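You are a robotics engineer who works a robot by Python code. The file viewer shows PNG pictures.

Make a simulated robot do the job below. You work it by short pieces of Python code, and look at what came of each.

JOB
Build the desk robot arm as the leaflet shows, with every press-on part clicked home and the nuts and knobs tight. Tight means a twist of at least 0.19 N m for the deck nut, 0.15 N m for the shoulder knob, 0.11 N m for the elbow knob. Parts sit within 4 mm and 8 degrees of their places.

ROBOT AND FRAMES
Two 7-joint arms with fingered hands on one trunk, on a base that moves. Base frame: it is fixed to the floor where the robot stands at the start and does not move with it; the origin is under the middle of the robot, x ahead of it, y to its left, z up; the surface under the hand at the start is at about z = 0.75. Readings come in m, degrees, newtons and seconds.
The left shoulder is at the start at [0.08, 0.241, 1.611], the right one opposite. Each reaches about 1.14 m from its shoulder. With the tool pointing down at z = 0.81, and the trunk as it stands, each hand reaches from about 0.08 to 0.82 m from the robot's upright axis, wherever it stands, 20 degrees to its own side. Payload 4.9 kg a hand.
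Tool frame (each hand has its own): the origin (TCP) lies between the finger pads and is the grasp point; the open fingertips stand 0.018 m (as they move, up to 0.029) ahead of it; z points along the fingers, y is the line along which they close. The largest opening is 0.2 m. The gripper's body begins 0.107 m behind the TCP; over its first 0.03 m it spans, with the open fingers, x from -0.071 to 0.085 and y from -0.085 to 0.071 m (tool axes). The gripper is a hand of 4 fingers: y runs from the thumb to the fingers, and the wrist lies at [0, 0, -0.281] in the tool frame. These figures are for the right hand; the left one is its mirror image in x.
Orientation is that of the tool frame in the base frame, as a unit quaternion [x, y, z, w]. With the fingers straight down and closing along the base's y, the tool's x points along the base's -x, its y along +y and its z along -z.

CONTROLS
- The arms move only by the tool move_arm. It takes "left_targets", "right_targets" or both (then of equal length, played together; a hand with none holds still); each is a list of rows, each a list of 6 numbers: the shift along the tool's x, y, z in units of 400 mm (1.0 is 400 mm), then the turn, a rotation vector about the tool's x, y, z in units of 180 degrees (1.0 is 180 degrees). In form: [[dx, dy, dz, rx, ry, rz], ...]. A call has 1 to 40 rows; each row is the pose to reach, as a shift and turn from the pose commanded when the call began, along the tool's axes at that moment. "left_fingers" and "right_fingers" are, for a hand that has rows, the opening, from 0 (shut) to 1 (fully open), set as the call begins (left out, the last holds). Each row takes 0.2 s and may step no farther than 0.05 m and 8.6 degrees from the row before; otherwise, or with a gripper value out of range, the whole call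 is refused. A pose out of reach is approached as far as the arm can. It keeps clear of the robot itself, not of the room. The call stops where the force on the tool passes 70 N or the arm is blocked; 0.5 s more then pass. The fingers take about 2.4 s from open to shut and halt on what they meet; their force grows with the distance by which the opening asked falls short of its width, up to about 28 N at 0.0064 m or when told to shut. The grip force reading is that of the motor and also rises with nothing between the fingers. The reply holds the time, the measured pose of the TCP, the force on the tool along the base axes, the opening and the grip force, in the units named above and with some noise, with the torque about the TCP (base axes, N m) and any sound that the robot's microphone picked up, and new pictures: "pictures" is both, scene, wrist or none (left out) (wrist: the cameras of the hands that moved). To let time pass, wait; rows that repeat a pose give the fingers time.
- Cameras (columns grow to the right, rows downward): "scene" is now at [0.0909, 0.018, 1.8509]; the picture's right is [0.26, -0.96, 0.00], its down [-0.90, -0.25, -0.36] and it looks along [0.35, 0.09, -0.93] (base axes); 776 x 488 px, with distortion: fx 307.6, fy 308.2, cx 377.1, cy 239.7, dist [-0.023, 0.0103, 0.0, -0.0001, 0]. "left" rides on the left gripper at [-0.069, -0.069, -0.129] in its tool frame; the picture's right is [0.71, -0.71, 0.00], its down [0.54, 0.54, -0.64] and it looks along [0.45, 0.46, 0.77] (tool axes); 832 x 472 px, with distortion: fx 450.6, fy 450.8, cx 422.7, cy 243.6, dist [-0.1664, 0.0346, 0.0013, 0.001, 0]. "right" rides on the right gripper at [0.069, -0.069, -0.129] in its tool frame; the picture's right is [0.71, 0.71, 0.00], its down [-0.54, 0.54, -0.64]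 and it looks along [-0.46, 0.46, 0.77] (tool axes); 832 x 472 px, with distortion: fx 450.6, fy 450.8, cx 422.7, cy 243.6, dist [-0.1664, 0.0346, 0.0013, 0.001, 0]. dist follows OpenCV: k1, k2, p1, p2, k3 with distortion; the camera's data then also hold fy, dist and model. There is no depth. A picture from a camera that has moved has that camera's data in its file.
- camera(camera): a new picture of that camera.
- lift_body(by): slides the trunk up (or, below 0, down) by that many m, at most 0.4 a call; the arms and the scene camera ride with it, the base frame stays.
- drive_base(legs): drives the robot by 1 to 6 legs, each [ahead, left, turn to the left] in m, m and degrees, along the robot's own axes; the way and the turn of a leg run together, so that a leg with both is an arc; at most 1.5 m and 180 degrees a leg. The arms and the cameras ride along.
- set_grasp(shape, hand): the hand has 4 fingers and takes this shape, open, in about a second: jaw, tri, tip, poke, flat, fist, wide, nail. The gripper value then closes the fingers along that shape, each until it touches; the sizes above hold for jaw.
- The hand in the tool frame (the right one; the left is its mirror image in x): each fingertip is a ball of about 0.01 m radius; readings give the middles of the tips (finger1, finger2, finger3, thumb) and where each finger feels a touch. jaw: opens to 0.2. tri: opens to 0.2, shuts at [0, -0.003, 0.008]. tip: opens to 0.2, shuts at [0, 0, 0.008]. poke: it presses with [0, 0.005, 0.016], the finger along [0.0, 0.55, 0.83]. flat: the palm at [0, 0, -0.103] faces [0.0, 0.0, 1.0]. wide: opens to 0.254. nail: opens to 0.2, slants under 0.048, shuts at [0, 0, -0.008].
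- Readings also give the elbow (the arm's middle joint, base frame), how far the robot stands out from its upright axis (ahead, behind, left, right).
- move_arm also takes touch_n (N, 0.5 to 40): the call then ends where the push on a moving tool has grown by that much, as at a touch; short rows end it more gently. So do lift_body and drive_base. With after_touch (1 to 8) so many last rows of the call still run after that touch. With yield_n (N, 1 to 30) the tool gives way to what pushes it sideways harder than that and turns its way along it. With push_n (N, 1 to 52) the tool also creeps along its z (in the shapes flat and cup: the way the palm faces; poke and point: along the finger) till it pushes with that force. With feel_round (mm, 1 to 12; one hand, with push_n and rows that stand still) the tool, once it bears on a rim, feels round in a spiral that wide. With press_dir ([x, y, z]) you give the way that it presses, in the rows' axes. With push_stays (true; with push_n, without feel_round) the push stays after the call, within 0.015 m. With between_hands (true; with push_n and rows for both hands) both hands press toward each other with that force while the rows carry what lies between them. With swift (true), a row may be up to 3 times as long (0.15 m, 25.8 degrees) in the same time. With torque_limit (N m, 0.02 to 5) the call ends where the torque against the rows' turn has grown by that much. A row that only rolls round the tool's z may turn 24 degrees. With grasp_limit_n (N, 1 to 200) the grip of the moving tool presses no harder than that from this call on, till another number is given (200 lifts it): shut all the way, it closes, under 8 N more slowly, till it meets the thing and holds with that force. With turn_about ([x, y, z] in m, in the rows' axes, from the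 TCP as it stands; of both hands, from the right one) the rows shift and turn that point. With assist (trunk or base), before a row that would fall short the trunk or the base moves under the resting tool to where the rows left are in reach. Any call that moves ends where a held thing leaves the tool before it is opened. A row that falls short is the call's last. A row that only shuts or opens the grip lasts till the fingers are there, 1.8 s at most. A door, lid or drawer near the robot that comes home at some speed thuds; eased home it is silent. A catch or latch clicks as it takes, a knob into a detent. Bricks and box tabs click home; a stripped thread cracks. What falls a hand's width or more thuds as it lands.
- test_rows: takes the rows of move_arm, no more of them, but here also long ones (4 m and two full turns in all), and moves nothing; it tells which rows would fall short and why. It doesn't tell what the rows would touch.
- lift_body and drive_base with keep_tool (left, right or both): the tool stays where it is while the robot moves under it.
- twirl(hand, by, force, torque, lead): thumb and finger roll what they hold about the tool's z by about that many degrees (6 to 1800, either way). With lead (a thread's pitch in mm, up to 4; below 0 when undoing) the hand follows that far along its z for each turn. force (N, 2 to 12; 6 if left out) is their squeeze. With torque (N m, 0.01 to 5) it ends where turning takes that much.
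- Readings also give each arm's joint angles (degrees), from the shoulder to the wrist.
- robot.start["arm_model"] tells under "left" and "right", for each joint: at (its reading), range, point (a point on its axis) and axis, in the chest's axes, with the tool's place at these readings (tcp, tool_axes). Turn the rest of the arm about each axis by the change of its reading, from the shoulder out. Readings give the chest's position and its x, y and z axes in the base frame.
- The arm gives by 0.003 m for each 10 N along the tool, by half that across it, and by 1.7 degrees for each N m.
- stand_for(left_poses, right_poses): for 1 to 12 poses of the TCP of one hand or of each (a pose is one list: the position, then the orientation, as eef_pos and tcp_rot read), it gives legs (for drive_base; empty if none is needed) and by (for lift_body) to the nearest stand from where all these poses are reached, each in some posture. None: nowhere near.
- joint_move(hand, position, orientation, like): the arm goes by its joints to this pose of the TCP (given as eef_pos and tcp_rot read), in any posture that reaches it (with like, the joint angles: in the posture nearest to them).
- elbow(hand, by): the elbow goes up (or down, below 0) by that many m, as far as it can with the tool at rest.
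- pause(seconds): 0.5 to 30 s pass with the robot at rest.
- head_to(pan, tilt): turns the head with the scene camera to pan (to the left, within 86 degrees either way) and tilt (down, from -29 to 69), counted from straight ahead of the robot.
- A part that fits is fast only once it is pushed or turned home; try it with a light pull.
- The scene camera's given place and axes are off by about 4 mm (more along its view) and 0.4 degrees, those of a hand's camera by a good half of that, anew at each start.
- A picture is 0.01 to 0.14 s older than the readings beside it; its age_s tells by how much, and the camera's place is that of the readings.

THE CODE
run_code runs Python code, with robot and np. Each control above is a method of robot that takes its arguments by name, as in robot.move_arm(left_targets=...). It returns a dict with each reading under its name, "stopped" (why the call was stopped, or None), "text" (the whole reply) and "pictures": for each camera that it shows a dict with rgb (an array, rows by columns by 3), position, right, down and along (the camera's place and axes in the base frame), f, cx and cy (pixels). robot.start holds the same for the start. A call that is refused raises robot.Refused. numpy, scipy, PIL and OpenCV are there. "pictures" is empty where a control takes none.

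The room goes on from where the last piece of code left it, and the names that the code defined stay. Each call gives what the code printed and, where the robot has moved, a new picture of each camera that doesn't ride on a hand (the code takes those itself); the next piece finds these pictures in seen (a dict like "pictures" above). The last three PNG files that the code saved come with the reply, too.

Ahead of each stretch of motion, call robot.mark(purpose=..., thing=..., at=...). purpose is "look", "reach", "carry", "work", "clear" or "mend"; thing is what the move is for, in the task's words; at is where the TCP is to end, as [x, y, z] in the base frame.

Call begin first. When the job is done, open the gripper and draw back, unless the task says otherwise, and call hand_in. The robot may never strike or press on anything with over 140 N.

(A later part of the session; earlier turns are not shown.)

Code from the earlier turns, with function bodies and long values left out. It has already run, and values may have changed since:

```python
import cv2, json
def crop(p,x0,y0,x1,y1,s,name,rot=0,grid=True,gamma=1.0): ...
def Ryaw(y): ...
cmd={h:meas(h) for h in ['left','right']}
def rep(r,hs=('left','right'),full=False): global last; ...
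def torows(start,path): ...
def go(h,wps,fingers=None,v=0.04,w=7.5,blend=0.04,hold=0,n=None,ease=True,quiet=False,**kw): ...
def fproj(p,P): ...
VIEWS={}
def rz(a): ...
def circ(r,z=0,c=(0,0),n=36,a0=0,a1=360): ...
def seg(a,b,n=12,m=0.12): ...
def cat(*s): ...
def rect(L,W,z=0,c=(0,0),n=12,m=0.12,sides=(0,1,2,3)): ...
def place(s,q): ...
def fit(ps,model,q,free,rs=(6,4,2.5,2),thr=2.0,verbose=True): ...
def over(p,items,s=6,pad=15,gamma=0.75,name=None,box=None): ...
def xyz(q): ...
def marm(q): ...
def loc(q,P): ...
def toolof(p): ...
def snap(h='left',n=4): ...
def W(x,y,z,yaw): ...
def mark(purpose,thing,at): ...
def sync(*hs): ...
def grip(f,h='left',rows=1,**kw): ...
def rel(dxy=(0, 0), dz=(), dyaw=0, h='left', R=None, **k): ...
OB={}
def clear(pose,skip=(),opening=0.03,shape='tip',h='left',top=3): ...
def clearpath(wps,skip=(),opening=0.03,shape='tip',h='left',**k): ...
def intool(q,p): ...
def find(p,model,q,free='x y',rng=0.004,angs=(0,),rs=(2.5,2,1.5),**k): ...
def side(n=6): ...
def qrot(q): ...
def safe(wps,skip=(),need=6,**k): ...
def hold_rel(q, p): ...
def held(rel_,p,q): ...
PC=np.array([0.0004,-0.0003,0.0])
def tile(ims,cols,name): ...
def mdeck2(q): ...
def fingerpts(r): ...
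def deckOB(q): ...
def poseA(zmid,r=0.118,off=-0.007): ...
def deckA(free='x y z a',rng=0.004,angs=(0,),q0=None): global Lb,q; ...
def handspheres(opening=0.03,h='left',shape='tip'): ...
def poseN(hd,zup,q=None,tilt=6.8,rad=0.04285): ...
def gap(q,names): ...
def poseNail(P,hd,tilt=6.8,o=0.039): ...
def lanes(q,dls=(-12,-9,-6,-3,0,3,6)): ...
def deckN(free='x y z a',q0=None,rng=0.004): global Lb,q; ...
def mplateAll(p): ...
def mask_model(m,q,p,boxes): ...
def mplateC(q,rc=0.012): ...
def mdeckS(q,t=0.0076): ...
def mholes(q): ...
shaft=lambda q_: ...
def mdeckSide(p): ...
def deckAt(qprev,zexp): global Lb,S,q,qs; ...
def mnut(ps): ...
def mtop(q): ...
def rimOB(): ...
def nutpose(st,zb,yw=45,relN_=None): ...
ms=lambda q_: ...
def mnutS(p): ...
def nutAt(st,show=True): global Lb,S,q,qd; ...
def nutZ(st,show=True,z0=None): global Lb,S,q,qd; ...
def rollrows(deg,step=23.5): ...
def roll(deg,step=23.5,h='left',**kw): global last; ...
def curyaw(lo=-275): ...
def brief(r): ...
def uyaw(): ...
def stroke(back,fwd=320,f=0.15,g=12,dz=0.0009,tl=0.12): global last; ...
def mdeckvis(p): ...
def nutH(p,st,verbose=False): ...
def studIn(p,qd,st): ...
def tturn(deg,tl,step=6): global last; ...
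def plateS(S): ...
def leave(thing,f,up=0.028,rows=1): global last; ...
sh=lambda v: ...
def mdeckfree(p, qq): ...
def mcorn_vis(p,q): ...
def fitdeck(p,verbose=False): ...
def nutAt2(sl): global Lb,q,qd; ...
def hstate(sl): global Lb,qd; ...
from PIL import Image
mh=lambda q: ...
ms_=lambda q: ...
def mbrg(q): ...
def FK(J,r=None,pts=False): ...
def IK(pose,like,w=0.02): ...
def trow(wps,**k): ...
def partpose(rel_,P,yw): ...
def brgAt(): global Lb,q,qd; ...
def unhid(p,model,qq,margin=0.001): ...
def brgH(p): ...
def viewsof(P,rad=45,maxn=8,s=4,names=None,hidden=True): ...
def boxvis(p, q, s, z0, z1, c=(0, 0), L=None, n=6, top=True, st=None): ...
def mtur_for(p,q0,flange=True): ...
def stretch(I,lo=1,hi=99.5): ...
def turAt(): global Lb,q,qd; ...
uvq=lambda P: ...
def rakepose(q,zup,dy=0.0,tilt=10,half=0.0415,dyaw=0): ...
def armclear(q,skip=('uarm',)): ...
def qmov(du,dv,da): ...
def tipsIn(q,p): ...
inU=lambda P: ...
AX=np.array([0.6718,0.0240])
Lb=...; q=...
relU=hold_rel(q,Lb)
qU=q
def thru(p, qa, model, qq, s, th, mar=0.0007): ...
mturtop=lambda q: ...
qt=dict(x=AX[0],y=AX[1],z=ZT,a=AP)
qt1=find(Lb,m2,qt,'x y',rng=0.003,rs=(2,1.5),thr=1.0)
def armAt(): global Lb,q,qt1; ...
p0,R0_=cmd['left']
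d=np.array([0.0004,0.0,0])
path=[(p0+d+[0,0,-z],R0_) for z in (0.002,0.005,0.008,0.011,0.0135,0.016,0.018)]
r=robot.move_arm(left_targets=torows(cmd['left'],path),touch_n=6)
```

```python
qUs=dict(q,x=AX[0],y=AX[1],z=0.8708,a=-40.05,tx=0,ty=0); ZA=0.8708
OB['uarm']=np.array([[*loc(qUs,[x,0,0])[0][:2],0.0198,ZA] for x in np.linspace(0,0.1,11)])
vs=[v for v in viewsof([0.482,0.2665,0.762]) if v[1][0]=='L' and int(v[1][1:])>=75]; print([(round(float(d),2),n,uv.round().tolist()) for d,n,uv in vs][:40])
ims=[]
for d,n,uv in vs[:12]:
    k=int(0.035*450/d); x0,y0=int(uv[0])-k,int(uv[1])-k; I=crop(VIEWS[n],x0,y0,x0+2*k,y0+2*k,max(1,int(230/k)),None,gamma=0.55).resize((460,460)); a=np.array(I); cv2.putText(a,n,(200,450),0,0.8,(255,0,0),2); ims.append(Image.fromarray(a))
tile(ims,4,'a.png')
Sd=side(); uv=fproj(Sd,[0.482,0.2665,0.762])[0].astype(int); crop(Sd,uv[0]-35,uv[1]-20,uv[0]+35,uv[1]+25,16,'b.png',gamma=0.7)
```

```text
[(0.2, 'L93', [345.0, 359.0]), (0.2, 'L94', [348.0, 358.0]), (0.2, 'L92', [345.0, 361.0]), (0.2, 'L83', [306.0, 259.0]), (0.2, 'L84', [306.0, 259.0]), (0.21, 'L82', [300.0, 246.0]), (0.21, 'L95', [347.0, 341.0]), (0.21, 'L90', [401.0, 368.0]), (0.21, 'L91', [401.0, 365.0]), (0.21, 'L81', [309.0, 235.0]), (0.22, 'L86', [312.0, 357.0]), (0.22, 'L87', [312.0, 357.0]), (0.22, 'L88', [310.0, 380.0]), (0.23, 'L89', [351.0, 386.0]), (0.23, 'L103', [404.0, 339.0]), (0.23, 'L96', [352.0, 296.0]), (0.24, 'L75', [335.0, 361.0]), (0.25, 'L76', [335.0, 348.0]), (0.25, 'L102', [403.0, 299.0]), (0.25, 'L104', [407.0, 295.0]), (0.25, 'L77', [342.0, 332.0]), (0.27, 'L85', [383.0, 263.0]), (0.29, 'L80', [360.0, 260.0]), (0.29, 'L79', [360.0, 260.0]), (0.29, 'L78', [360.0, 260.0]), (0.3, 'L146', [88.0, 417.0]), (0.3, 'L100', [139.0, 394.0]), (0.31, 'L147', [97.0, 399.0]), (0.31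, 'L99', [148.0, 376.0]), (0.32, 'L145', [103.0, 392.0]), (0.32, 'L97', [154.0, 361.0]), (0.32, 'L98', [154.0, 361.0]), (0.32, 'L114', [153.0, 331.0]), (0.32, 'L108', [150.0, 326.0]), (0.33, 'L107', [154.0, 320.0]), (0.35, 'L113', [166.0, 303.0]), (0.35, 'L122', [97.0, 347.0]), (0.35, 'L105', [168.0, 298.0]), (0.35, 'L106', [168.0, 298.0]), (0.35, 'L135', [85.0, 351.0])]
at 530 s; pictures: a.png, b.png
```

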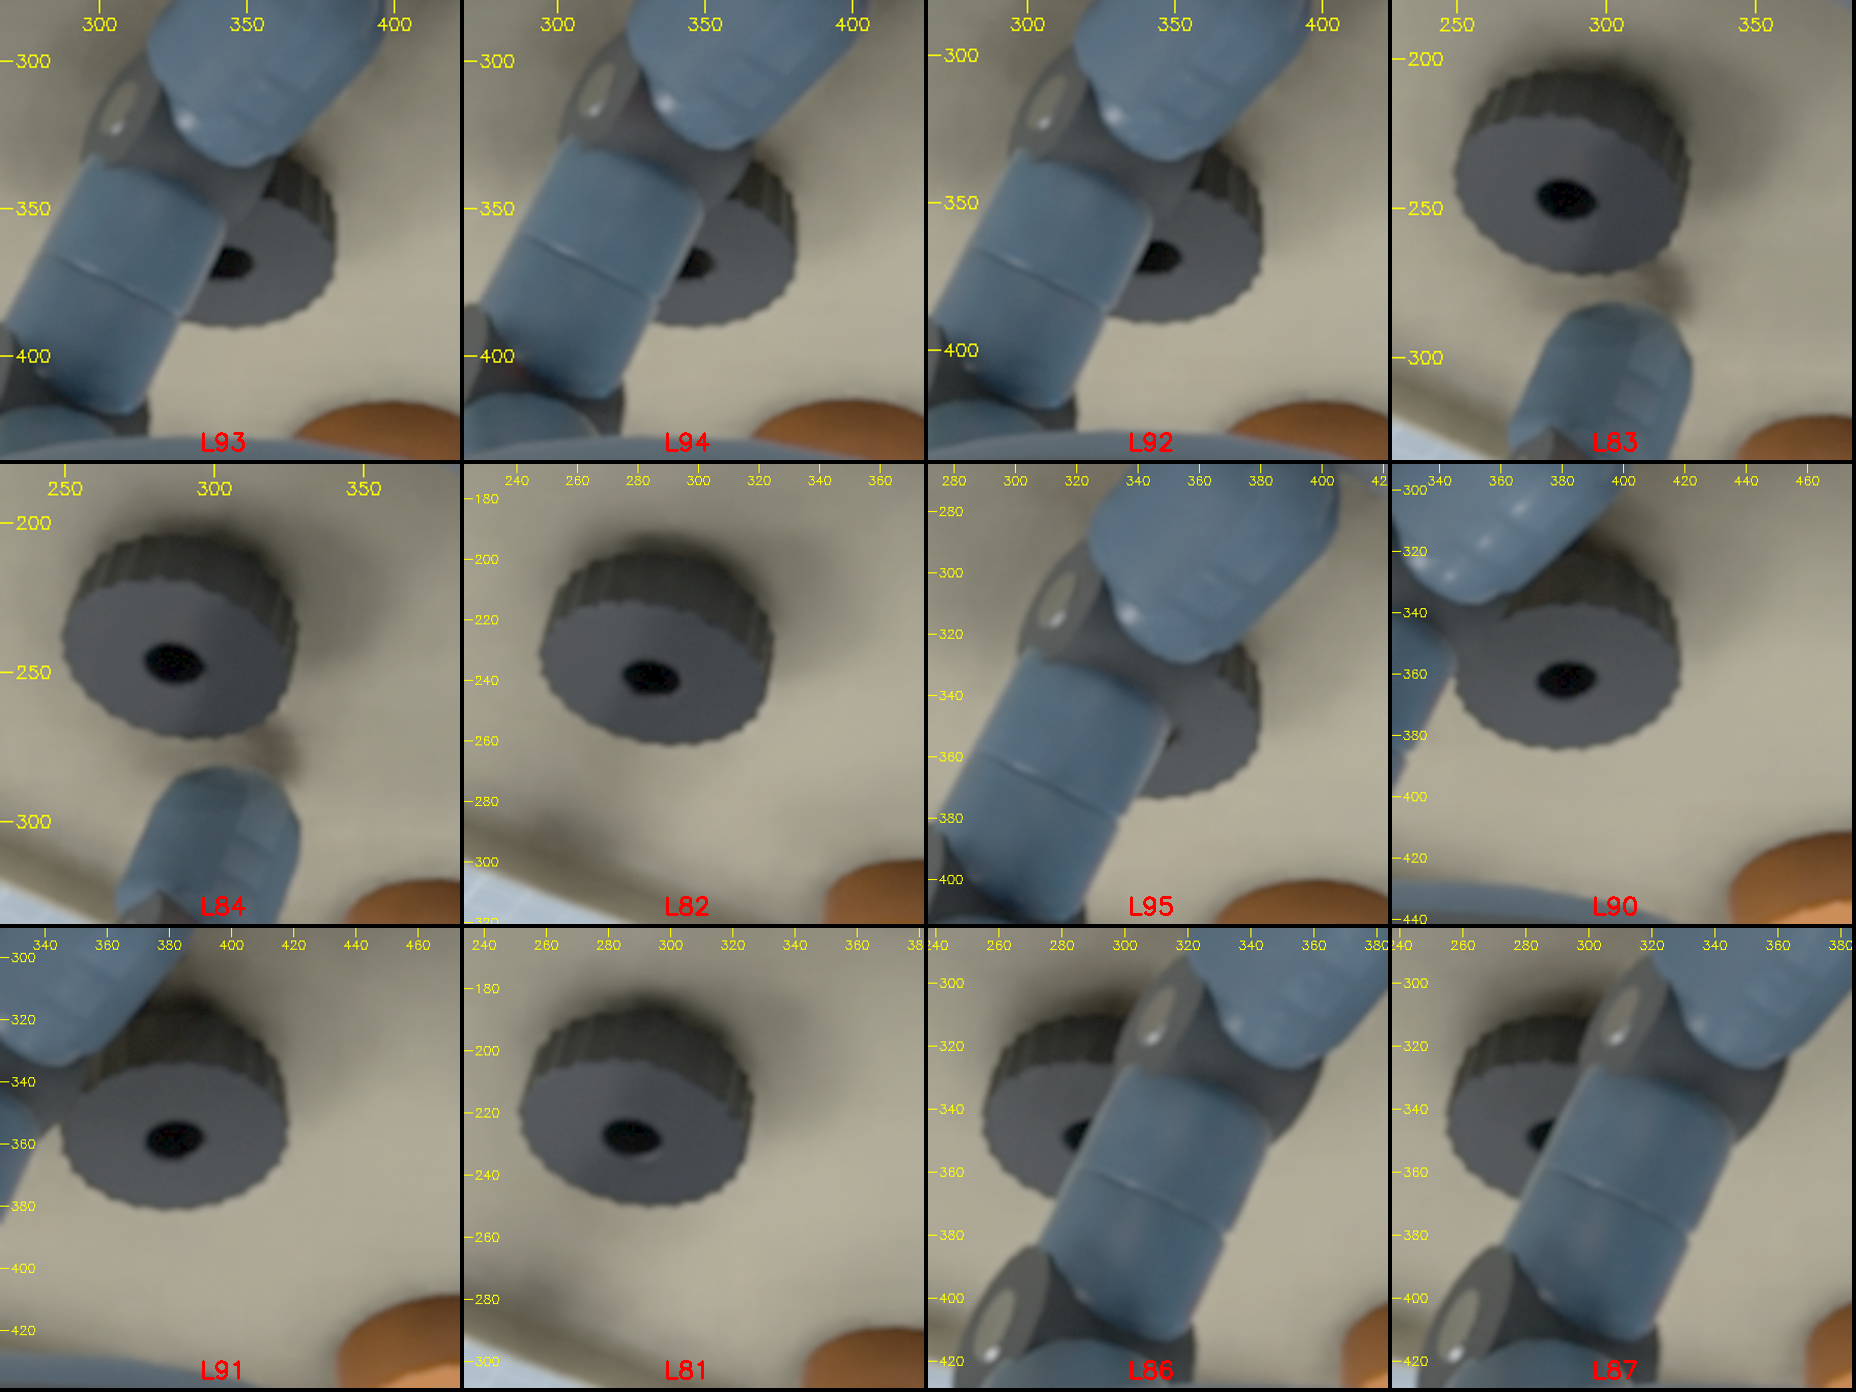

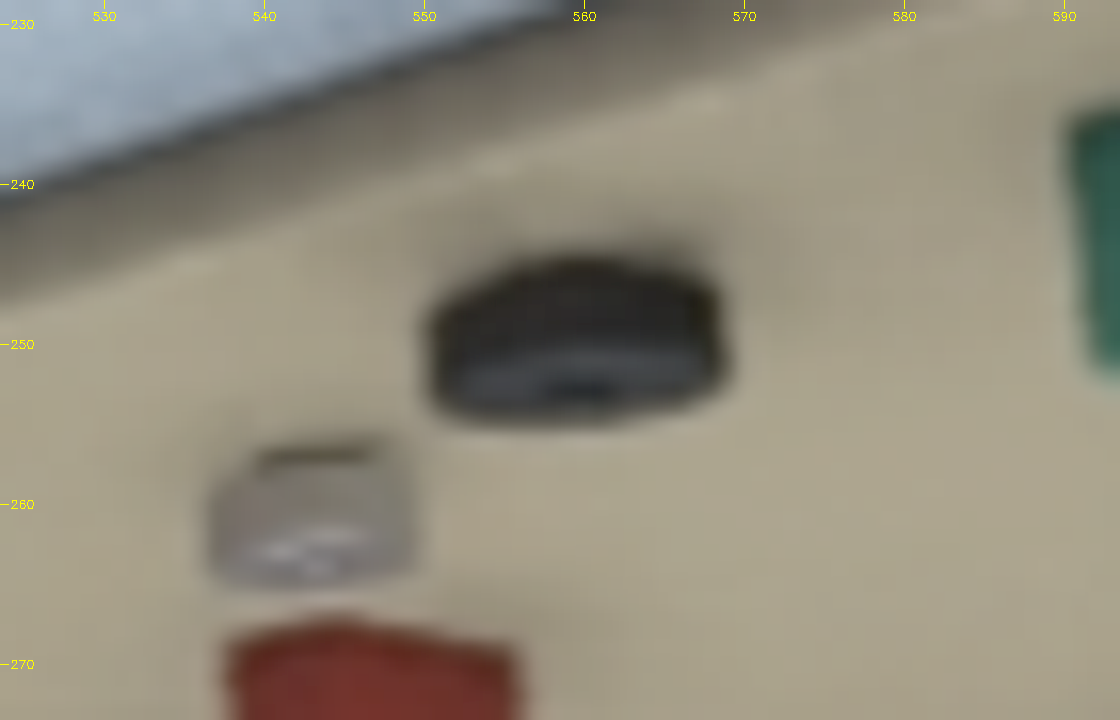

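```python
qK=dict(x=0.482,y=0.2665,z=0.767,a=0,r=0.0164,rh=0.0043)
qk=fit([VIEWS[n] for n in ('L91','L90','L103','L102')],mtop,qK,'x y z r rh',rs=(5,3,2,1.5))
for yw in range(-100,0,15): print(yw,clear(W(qK['x'],qK['y'],0.774,yw),('black',),0.046,'jaw',top=2))
sync('left'); p0,R0_=cmd['left']; YW=-85
wps=[(p0+[0,0,0.035],R0_),W(0.62,0.09,0.925,-140),W(qK['x']+0.02,qK['y']-0.02,0.86,YW-5),W(qK['x'],qK['y'],0.797,YW)]
print(clearpath(wps,('uarm',),0.08,'jaw',blend=0.03),clearpath([wps[0]],(),0.08,'jaw'),trow(wps,w=8.3,blend=0.03))
```

```text
{'x': 0.48147, 'y': 0.26726, 'z': 0.76568, 'a': 0, 'r': 0.01666, 'rh': 0.00434} n 87 / 152 med 0.42 in 0.86
-100 [(9, 'silver'), (16, 'rim')]
-85 [(14, 'silver'), (21, 'rim')]
-70 [(14, 'green'), (15, 'rim')]
-55 [(4, 'green'), (12, 'rim')]
-40 [(3, 'green'), (11, 'rim')]
-25 [(10, 'silver'), (11, 'green')]
-10 [(9, 'silver'), (16, 'rim')]
[(14, 'turret'), (19, 'silver'), (25, 'rim'), (28, 'green')] [(4, 'uarm'), (14, 'turret'), (33, 'studB'), (34, 'studF')] (15, 'every row is in reach')
at 530 s; pictures: scene
```

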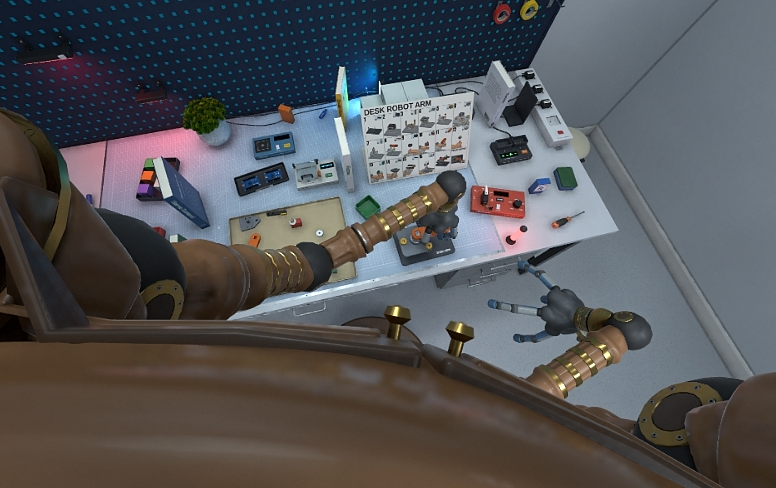

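```python
u=leave('upper arm',0.385,up=0.04); YW=-80; qK=dict(qk,z=0.766,r=0.0165)
mark('reach','shoulder knob',[qK['x'],qK['y'],0.774])
r=go('left',[u],v=0.025,ease=False,quiet=True)
wps=[W(0.62,0.09,0.925,-140),W(qK['x']+0.02,qK['y']-0.02,0.86,YW-5),W(qK['x'],qK['y'],0.795,YW)]
safe(wps,(),opening=0.06,shape='jaw',blend=0.03)
r=go('left',wps,fingers=0.23,v=0.035,w=8.3,blend=0.03)
La=snap(); m=unhid(La,mtop,qK); q=find(La,m,qK,'x y',rng=0.005); print(intool(q,La)*1000); q2=fit(La,m,q,'x y z',rs=(2,1.5))
over(La,[(m,q)],s=2,box=(0,0,832,472),name='a.png',gamma=0.6)
```

```text
clearance [(19, 'black'), (21, 'turret'), (25, 'silver'), (27, 'green')]
t 535.8 stopped: None
left [0.4818 0.266  0.7936] yaw -79.86 z [ 0.  0. -1.] F [0.5, 1.0, -0.1] M [-0.03, -0.01, -0.01] open 0.046 grip 0.2
  > left joints allow a turn about the tool's z of: [160.0, -230.0]
L170 [0.4828 0.2675 0.794 ] yaw -79.83 z [-0.0001 -0.0016]
{'x': 0.48169, 'y': 0.26593, 'z': 0.766, 'a': 0, 'r': 0.0165, 'rh': 0.00434} n 29 / 33 med 0.27 in 0.86
[-1.3327 -1.3536 27.9696]
{'x': 0.4807, 'y': 0.26478, 'z': 0.76824, 'a': 0, 'r': 0.0165, 'rh': 0.00434} n 29 / 33 med 0.24 in 0.90
at 536 s; pictures: scene, a.png
```

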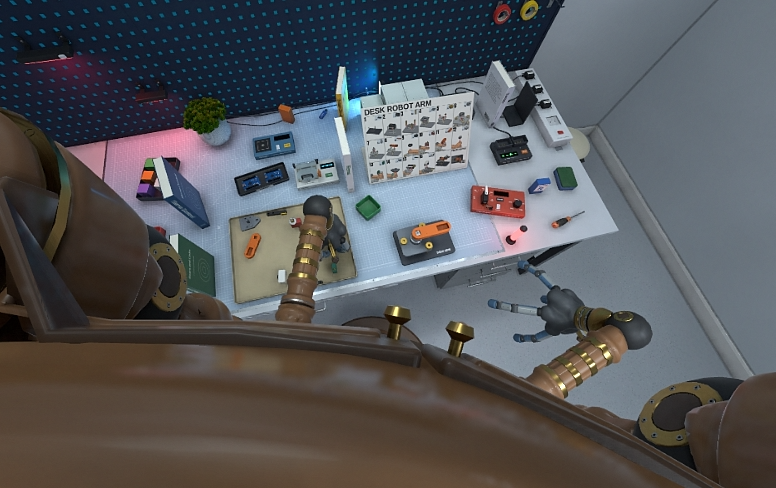

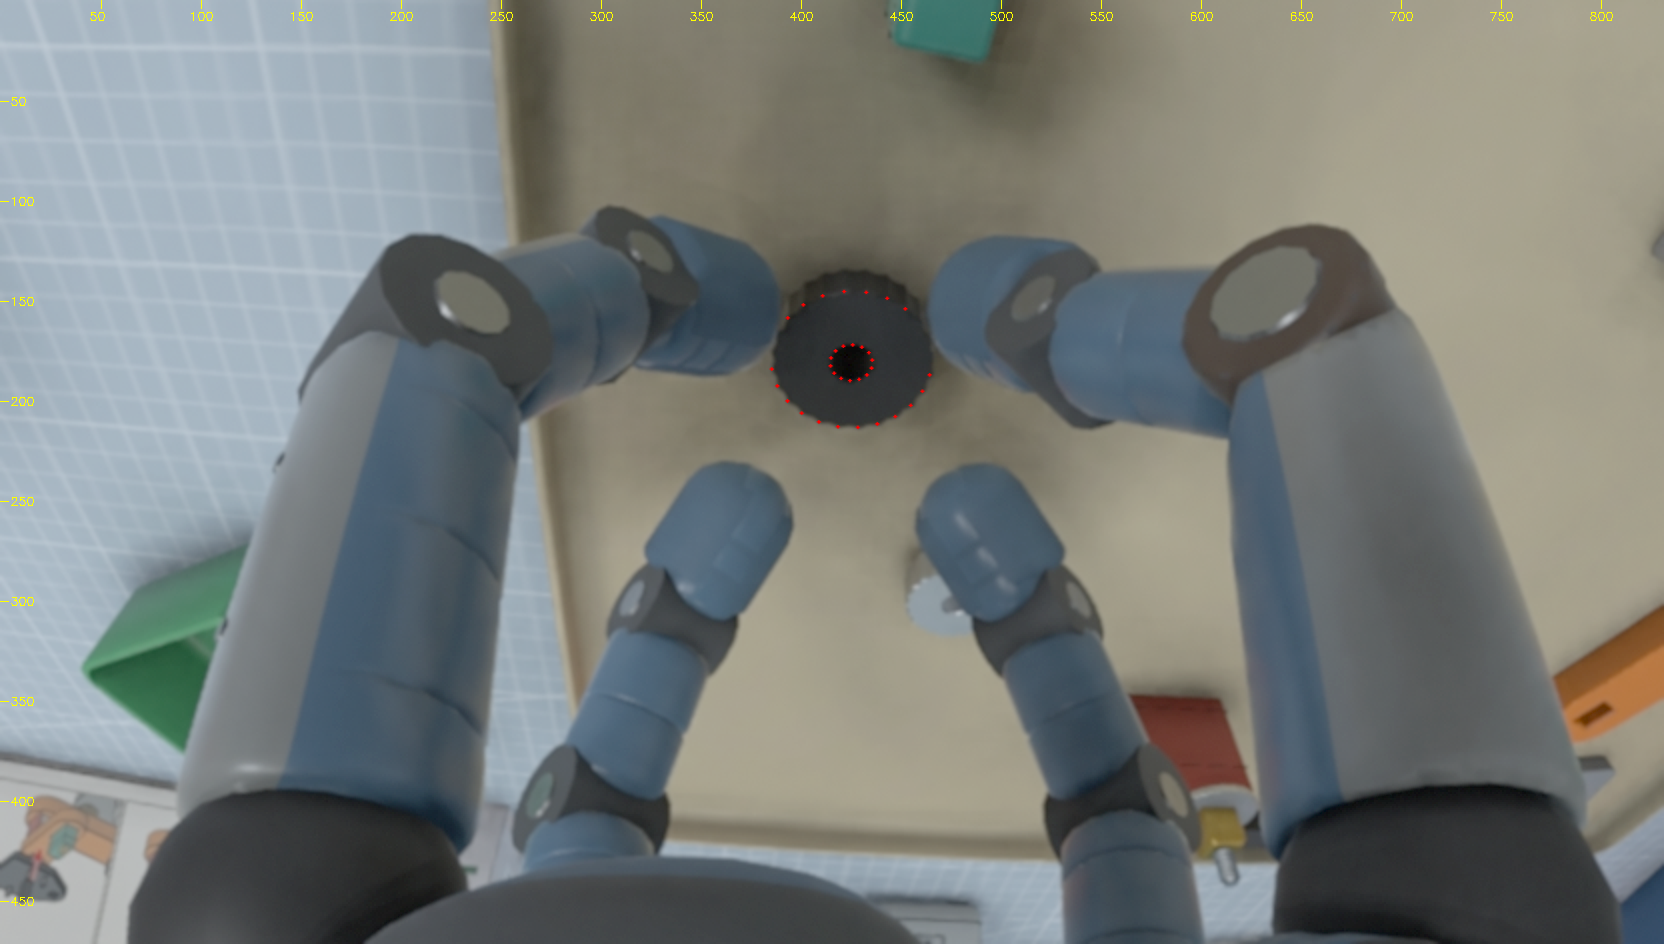

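```python
qK=q; d=intool(q,La)-PC
rows=[[d[0]*min(1,k)/0.4,d[1]*min(1,k)/0.4,z/0.4,0,0,0] for k,z in ((0.6,0.004),(1,0.009),(1,0.014),(1,0.018),(1,0.021),(1,0.0235))]
r=robot.move_arm(left_targets=rows,touch_n=2.5); rep(r,['left']); sync('left')
Lb=snap(); m=unhid(Lb,mtop,qK); q=find(Lb,m,qK,'x y',rng=0.003); print(intool(q,Lb)*1000-PC*1000); q2=fit(Lb,m,q,'x y z',rs=(2,1.5)); print(intool(q2,Lb)*1000-PC*1000)
over(Lb,[(m,q)],s=3,box=(240,70,620,370),name='a.png',gamma=0.6)
```

```text
t 537.7 stopped: stopped in row 6 (left hand): the force on the tool changed by as much as was asked; the commanded pose now lies on the row's line, as far along as the tool got
left [0.4804 0.2664 0.7739] yaw -79.86 z [ 0.0002 -0.0028 -1.    ] F [0.6, -0.2, 1.7] M [-0.01, 0.01, 0.01] open 0.0468 grip 0.0
  > left_touch: [[-0.0314, -0.0019, 0.0196], -, -, [0.0011, -0.0341, 0.0188]]
  > left joints allow a turn about the tool's z of: [160.0, -230.0]
  > stopped in row 6 (left hand): the force on the tool changed by as much as was asked; the commanded pose now lies on the row's line, as far along as the tool got
L171 [0.4809 0.2647 0.7747] yaw -79.79 z [-0.0008 -0.0018]
{'x': 0.48195, 'y': 0.26606, 'z': 0.766, 'a': 0, 'r': 0.0165, 'rh': 0.00434} n 31 / 38 med 0.33 in 0.74
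[0.7407 1.5369 8.7098]
{'x': 0.47979, 'y': 0.26356, 'z': 0.76998, 'a': 0, 'r': 0.0165, 'rh': 0.00434} n 34 / 38 med 0.23 in 0.88
[-1.3396 -1.0338  4.7358]
at 538 s; pictures: scene, a.png
```

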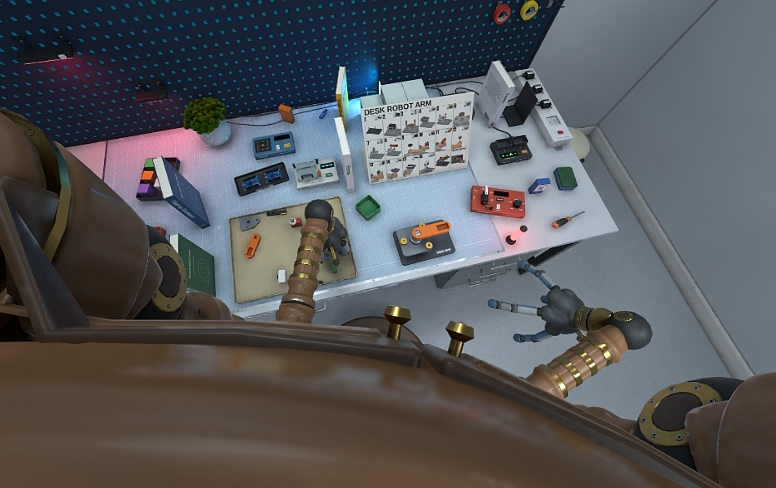

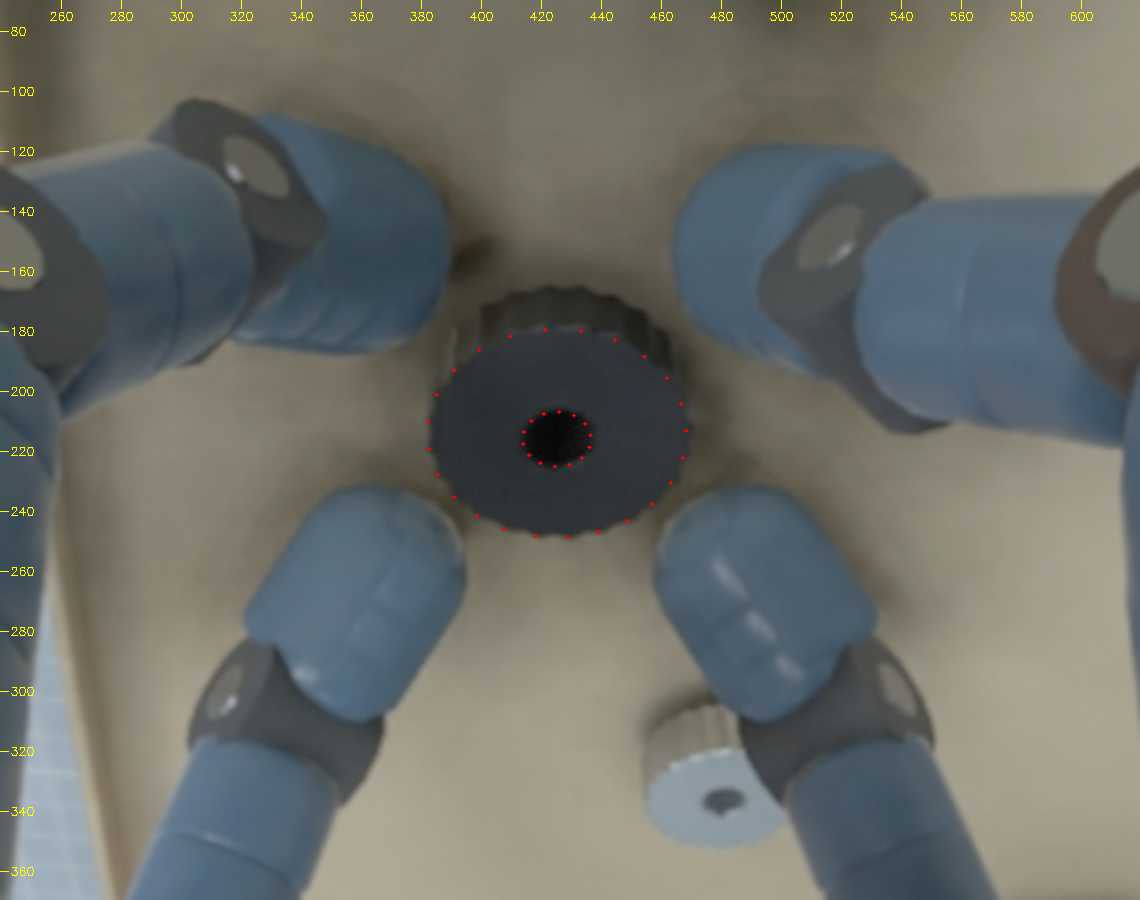

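```python
r=robot.move_arm(left_targets=[[0,0,-0.0003/0.4,0,0,0]],left_fingers=0.0,grasp_limit_n=8); rep(r,['left'])
if r['left_grip_force']<5: r=grip(0,grasp_limit_n=8); last=r
print(r['left_fingertips'])
mark('carry','shoulder knob',[*AX,0.895]); sync('left'); r=rel(dz=[0.014],v=0.007)
Lc=snap(); t,R=toolof(Lc); c=t+R.apply([0.0004,0.0003,0.0073]); qK=dict(qK,x=c[0],y=c[1],z=c[2],r=0.0168,rh=0.0044); m=unhid(Lc,mtop,qK,0); q=find(Lc,m,qK,'x y',rng=0.003); q=fit(Lc,m,q,'x y r rh',rs=(2,1.5)); print(intool(q,Lc)*1000)
over(Lc,[(m,q)],s=3,box=(240,70,620,370),name='a.png',gamma=0.6)
```

```text
t 538.4 stopped: None
left [0.4805 0.2653 0.7737] yaw -79.86 z [ 0.0002 -0.0028 -1.    ] F [-0.6, -0.6, 0.0] M [-0.01, 0.0, -0.01] open 0.0339 grip 0.0
  > left joints allow a turn about the tool's z of: [160.0, -230.0]
t 539.2 stopped: None
left [0.4805 0.2654 0.7737] yaw -79.86 z [ 0.0002 -0.0028 -1.    ] F [0.6, 0.0, 0.5] M [0.01, 0.0, -0.01] open 0.0313 grip 8.2
  > left_mean force: [-0.07, -0.13, 0.29]
  > left_touch: [[-0.0165, -0.0015, 0.0083], [-0.0012, 0.0167, 0.0075], [0.0175, 0.0008, 0.0072], [0.001, -0.016, 0.007]]
  > right_mean force: [-0.03, -0.08, -0.15]
  > left joints allow a turn about the tool's z of: [160.0, -230.0]
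[[-0.0224, -0.0004, 0.0088], [0.0003, 0.0245, 0.0073], [0.0252, -0.0003, 0.0067], [-0.0003, -0.0235, 0.0069]]
t 540.3 stopped: None
left [0.4812 0.2651 0.788 ] yaw -79.86 z [ 0.0002 -0.0028 -1.    ] F [-0.1, 0.0, -0.5] M [-0.01, 0.01, 0.02] open 0.0307 grip 7.6
  > left_touch: [[-0.0159, -0.0003, 0.0076], [-0.0013, 0.0166, 0.0067], [0.017, 0.0007, 0.007], [0.0009, -0.0169, 0.0072]]
  > left joints allow a turn about the tool's z of: [160.0, -230.0]
L172 [0.482  0.2642 0.788 ] yaw -79.83 z [0.0002 0.    ]
{'x': 0.48179, 'y': 0.26579, 'z': np.float64(0.78071), 'a': 0, 'r': 0.0168, 'rh': 0.0044} n 29 / 33 med 0.30 in 0.76
{'x': 0.48186, 'y': 0.26582, 'z': np.float64(0.78071), 'a': 0, 'r': 0.01682, 'rh': 0.00454} n 29 / 33 med 0.20 in 0.79
[1.5877 0.1167 7.2999]
at 540 s; pictures: scene, a.png
```

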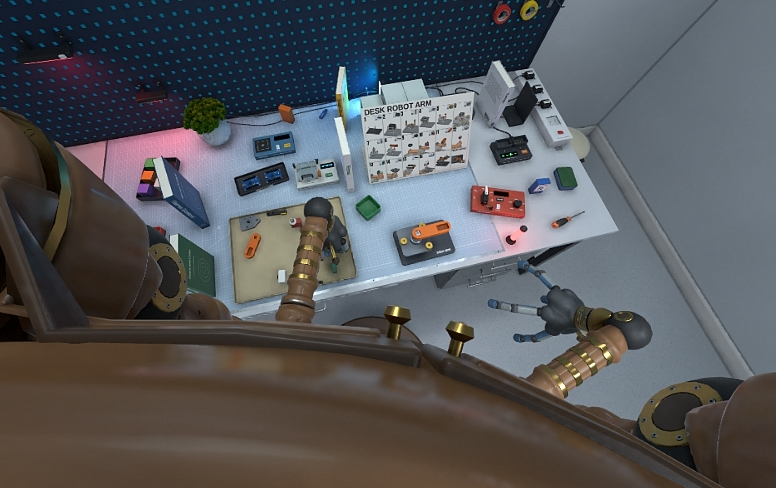

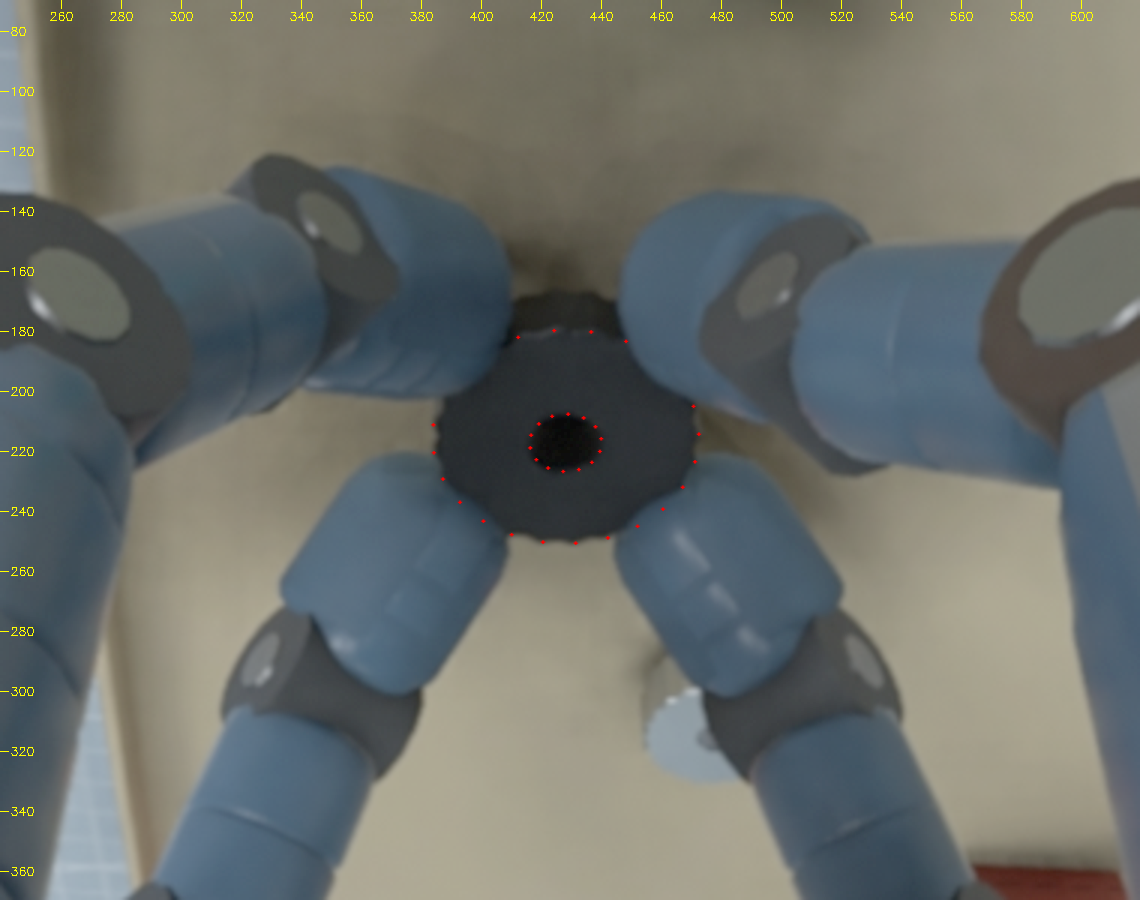

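```python
t,R=toolof(Lc); c=t+R.apply([0.001,-0.0003,0.0066]); qK=dict(q,x=c[0],y=c[1],z=c[2],r=0.0167); qK=fit(Lc,unhid(Lc,mtop,qK,0),qK,'x y',rs=(2,1.5)); qK.update(tx=0,ty=0); relK=hold_rel(qK,Lc); print(relK[0]*1000)
OB.pop('black'); sync('left'); p0,R0_=cmd['left']
H=partpose(relK,[*AX,ZA+0.011+0.0135+0.010],35)
wps=[(p0+[0.005,-0.005,0.05],R0_),W(0.58,0.13,0.925,-25),(H[0]+[-0.006,0.007,0.02],Ryaw(30)),H]
safe(wps,(),opening=0.034,shape='jaw',blend=0.03)
n,tr=trow(wps,v=0.03,w=8.3,blend=0.03); print(n,tr)
if 'every row' in tr:
    r=go('left',wps,v=0.03,w=8.3,blend=0.03); print(r['left_joint angles'])
    Lb=snap(); q=held(relK,Lb,qK); q=fit(Lb,unhid(Lb,mtop,q,0),q,'x y',rs=(2,1.5)); print(intool(q,Lb)*1000); qd=fitdeck(Lb,True)
    I1=over(Lb,[(mtop,q),(marm,qUs),(mdeckfree(Lb,qd),qd)],s=3,box=(240,0,620,350)); Sd=side(); uv=fproj(Sd,[*AX,0.885])[0].astype(int); I2=crop(Sd,uv[0]-35,uv[1]-30,uv[0]+35,uv[1]+40,10,None,gamma=0.7); tile([I1,I2],2,'a.png')
```

```text
{'x': 0.48159, 'y': 0.26541, 'z': np.float64(0.78141), 'a': 0, 'r': 0.0167, 'rh': 0.00454} n 28 / 32 med 0.19 in 0.82
[ 1.2302 -0.2132  6.6   ]
clearance [(20, 'turret'), (22, 'uarm'), (27, 'green'), (32, 'rim')]
18 every row is in reach
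t 544.4 stopped: None
left [0.6719 0.0244 0.9106] yaw 34.66 z [ 0.  0. -1.] F [-0.3, -0.3, -0.5] M [-0.01, 0.0, -0.02] open 0.0315 grip 8.2
  > left_touch: [[-0.0156, -0.0002, 0.0082], [-0.0012, 0.016, 0.0078], [0.0162, 0.0005, 0.0068], [-0.0009, -0.0157, 0.007]]
  > left joints allow a turn about the tool's z of: [360.0, -30.0]
[11.8, 11.0, -50.0, 90.4, 8.4, -97.4, 143.4]
L173 [0.6741 0.0235 0.9115] yaw 34.64 z [ 0.0009 -0.0008]
{'x': 0.67313, 'y': 0.02272, 'z': np.float64(0.9049), 'a': np.float64(114.47), 'r': 0.0167, 'rh': 0.00454, 'tx': np.float64(-0.06), 'ty': np.float64(-0.06)} n 28 / 34 med 0.32 in 0.86
[ 1.274  -0.0421  6.5998]
{'x': 0.67316, 'y': 0.02223, 'z': 0.81374, 'a': -40.11, 'L': 0.11111, 'W': 0.1059, 'ox': -0.00474, 'rs': 0.02198, 'rh': 0.00377, 'hs': 0.04605, 'rc': 0.01451, 'tx': 0, 'ty': 0} n 48 / 124 med 0.23 in 0.85
at 544 s; pictures: scene, a.png
```

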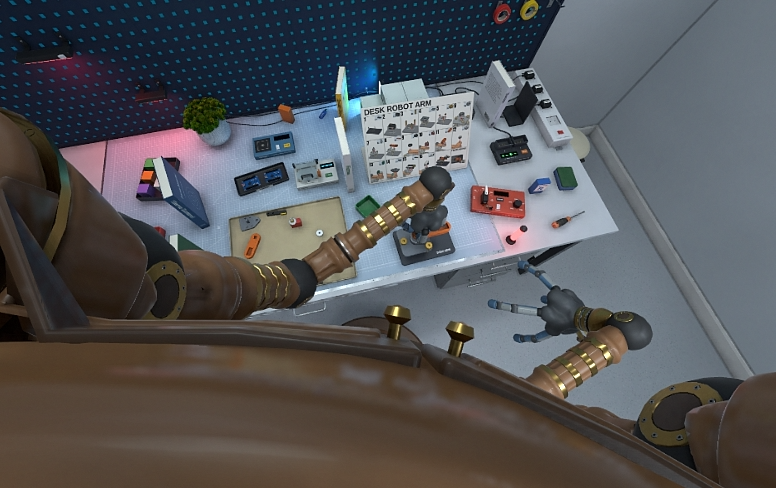

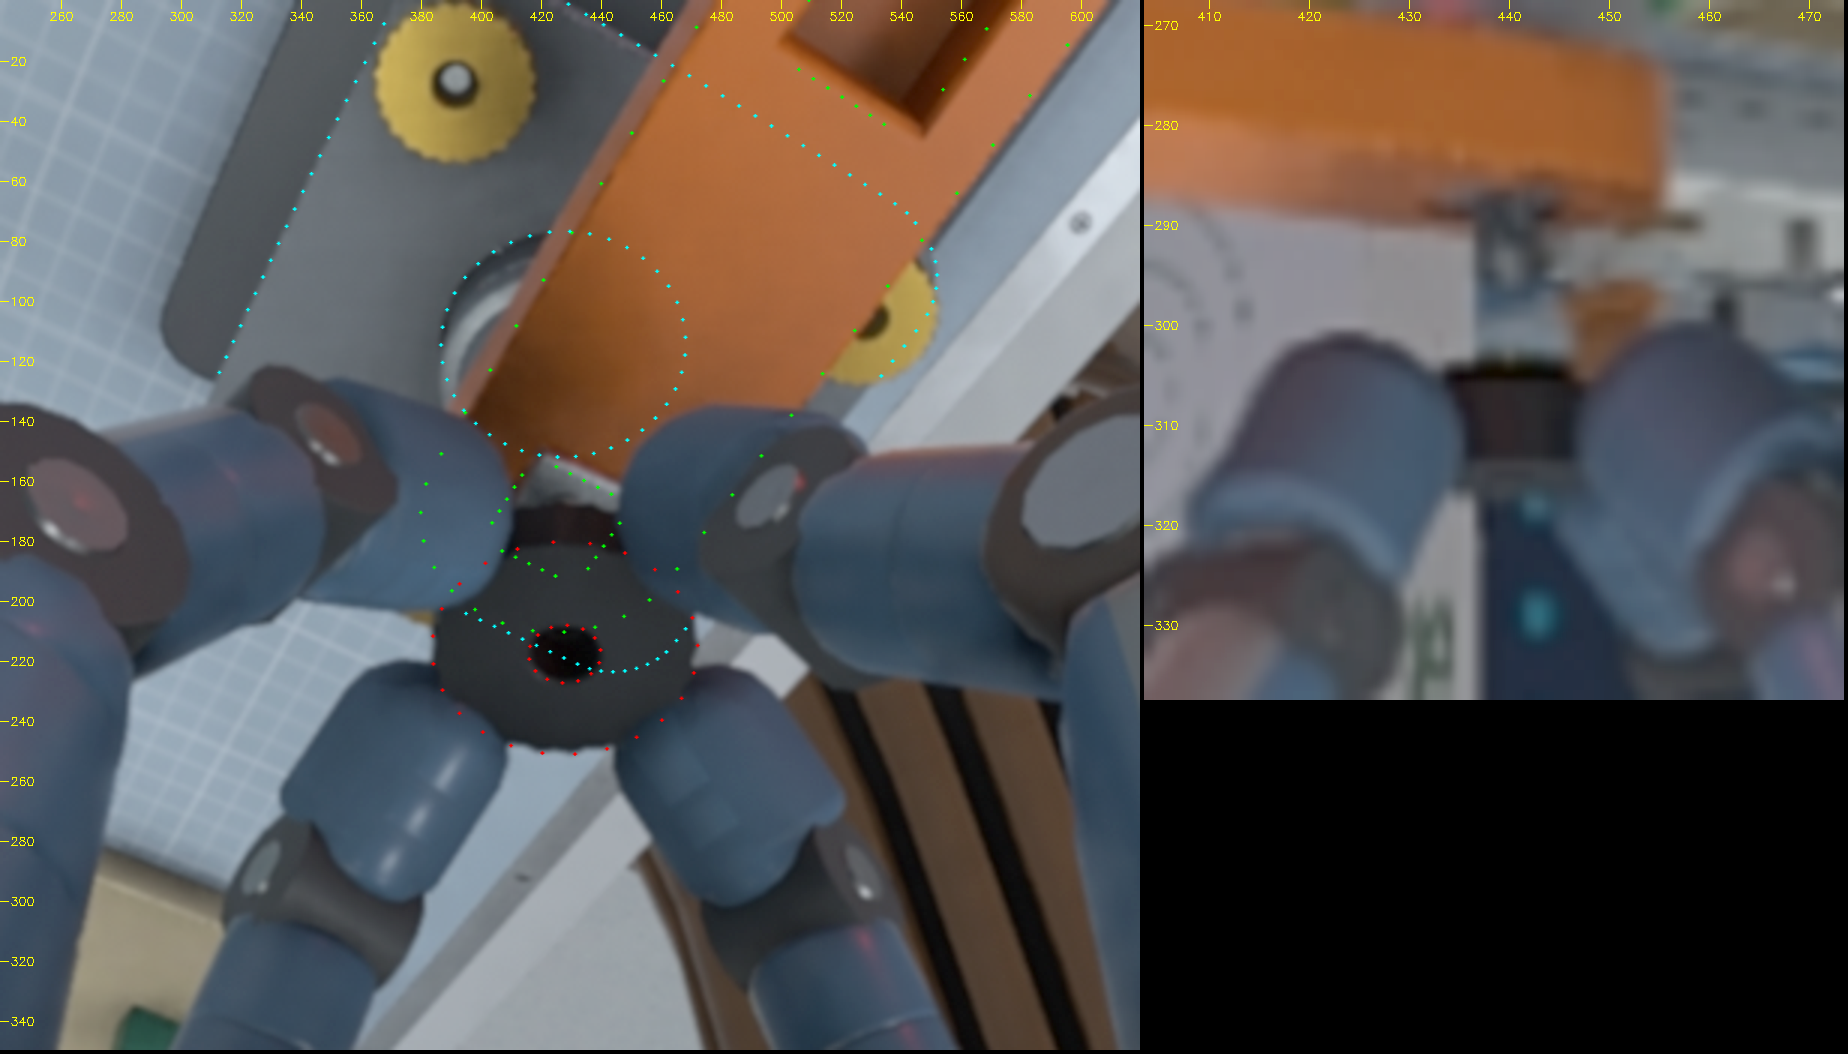

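```python
def notbehind(p,model,qq,cyls):
    # drop points hidden behind upright discs (centre, r, thickness)
    P,T=model(qq); Pw=place((P,T),qq)[0]; c=p['position']; ok=np.ones(len(P),bool); uv=fproj(p,Pw); ok&=(uv[:,0]>4)&(uv[:,0]<828)&(uv[:,1]>4)&(uv[:,1]<468)
    for C,r_,th in cyls:
        for z in np.linspace(C[2],C[2]-th,3):
            k=(z-c[2])/(Pw[:,2]-c[2]); X=c+(Pw-c)*k[:,None]; ok&=~((np.linalg.norm(X[:,:2]-C[:2],axis=1)<r_+0.001)&(k<1))
    return lambda q_:tuple(x[ok] for x in model(q_))
def marmD(q):
    R=q['R'];D=q['D']
    return cat(circ(R,0,(0,0),14,100,270),circ(R,0,(D,0),14,-80,90),seg((0,R,0),(D,R,0),22,0.02),seg((0,-R,0),(D,-R,0),22,0.02),rect(q['s'],q['s'],0,(0,0),7,0.15),rect(q['pl'],q['pw'],0,(q['px'],0),9,0.12))
def knobAt(save=True):
    global Lb,q,qa
    Lb=snap(); q=held(relK,Lb,qK); q=fit(Lb,unhid(Lb,mtop,q,0),q,'x y',rs=(2,1.5),verbose=False); qd=fitdeck(Lb)
    qa=dict(qUs,x=qd['x'],y=qd['y'],z=qd['z']+0.0578); m=notbehind(Lb,unhid(Lb,marmD,qa),qa,[(xyz(q),0.017,0.0135)]); qa=fit(Lb,m,qa,'x y z a',rs=(3,2,1.5))
    e=xyz(q)-xyz(qa); print('knob top from the arm hole',e*1000,'from deck',(xyz(q)-xyz(qd))*1000)
    if save:
        Sd=side(); uv=fproj(Sd,[*AX,0.885])[0].astype(int); tile([over(Lb,[(mtop,q),(m,qa)],s=3,box=(300,0,620,300)),crop(Sd,uv[0]-35,uv[1]-30,uv[0]+35,uv[1]+40,12,None,gamma=0.7)],2,'a.png')
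    return e
e=knobAt()
```

```text
L174 [0.6741 0.0235 0.9115] yaw 34.64 z [ 0.0009 -0.0008]
{'x': 0.67346, 'y': 0.02258, 'z': 0.87206, 'a': -40.23, 'R': 0.0198, 'D': 0.1, 's': 0.0163, 'pl': 0.0408, 'pw': 0.0202, 'px': 0.091, 'tx': 0, 'ty': 0} n 41 / 46 med 0.25 in 0.88
knob top from the arm hole [-0.352   0.1405 32.8416] from deck [-0.0931  0.5254 91.0316]
at 544 s; pictures: a.png
```

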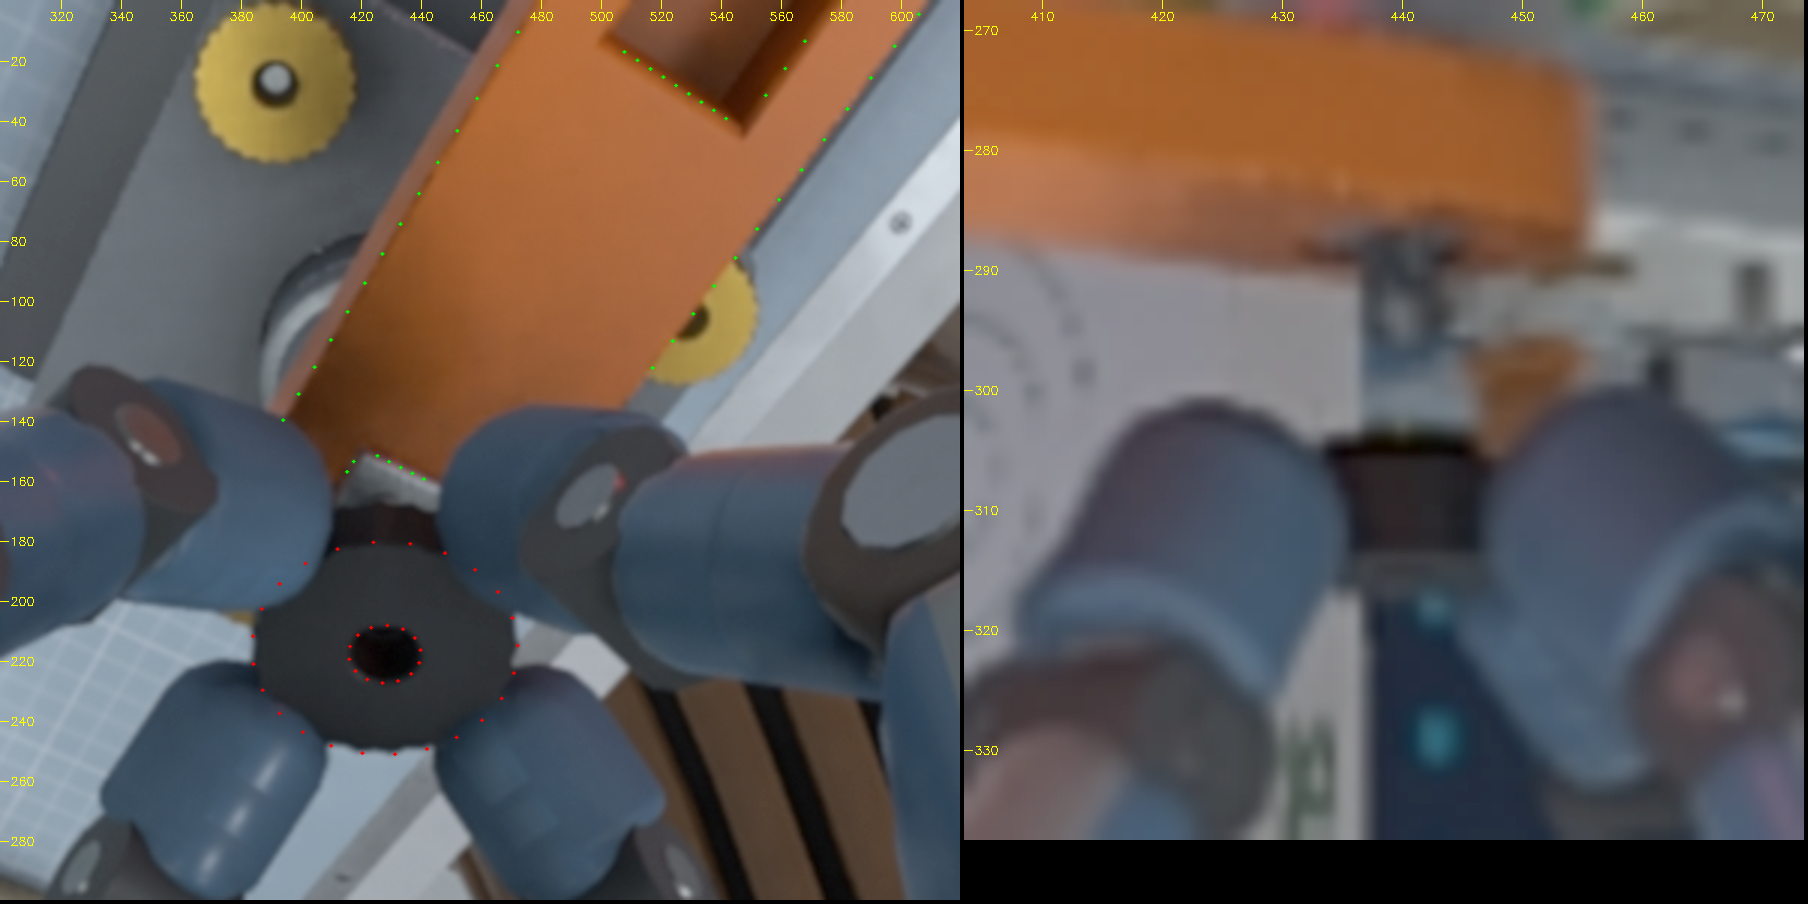

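```python
sync('left'); p0,R0_=cmd['left']; d=np.array([0.0003,-0.0002,0])
path=[(p0+d+[0,0,-z],R0_) for z in (0.002,0.005,0.0075,0.010,0.012,0.014,0.016,0.018)]
r=robot.move_arm(left_targets=torows(cmd['left'],path),touch_n=2.5); rep(r,['left']); sync('left')
e=knobAt()
```

```text
t 546.6 stopped: stopped in row 8 (left hand): the force on the tool changed by as much as was asked; the commanded pose now lies on the row's line, as far along as the tool got
left [0.6725 0.0247 0.8965] yaw 34.66 z [-0.0006  0.0019 -1.    ] F [0.3, -0.3, 0.5] M [0.04, 0.0, 0.02] open 0.0316 grip 7.9
  > left_touch: [[-0.0164, -0.0015, 0.0075], [-0.001, 0.0172, 0.0073], [0.0169, 0.0008, 0.0067], [0.0001, -0.0164, 0.0075]]
  > left joints allow a turn about the tool's z of: [360.0, -30.0]
  > stopped in row 8 (left hand): the force on the tool changed by as much as was asked; the commanded pose now lies on the row's line, as far along as the tool got
L175 [0.6733 0.0228 0.8978] yaw 34.61 z [-0.0009 -0.0016]
{'x': 0.67284, 'y': 0.02224, 'z': 0.87384, 'a': -39.83, 'R': 0.0198, 'D': 0.1, 's': 0.0163, 'pl': 0.0408, 'pw': 0.0202, 'px': 0.091, 'tx': 0, 'ty': 0} n 33 / 39 med 0.11 in 0.97
knob top from the arm hole [-0.541  -0.3352 17.3194] from deck [ 0.1591  0.0621 77.4775]
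at 547 s; pictures: scene, a.png
```

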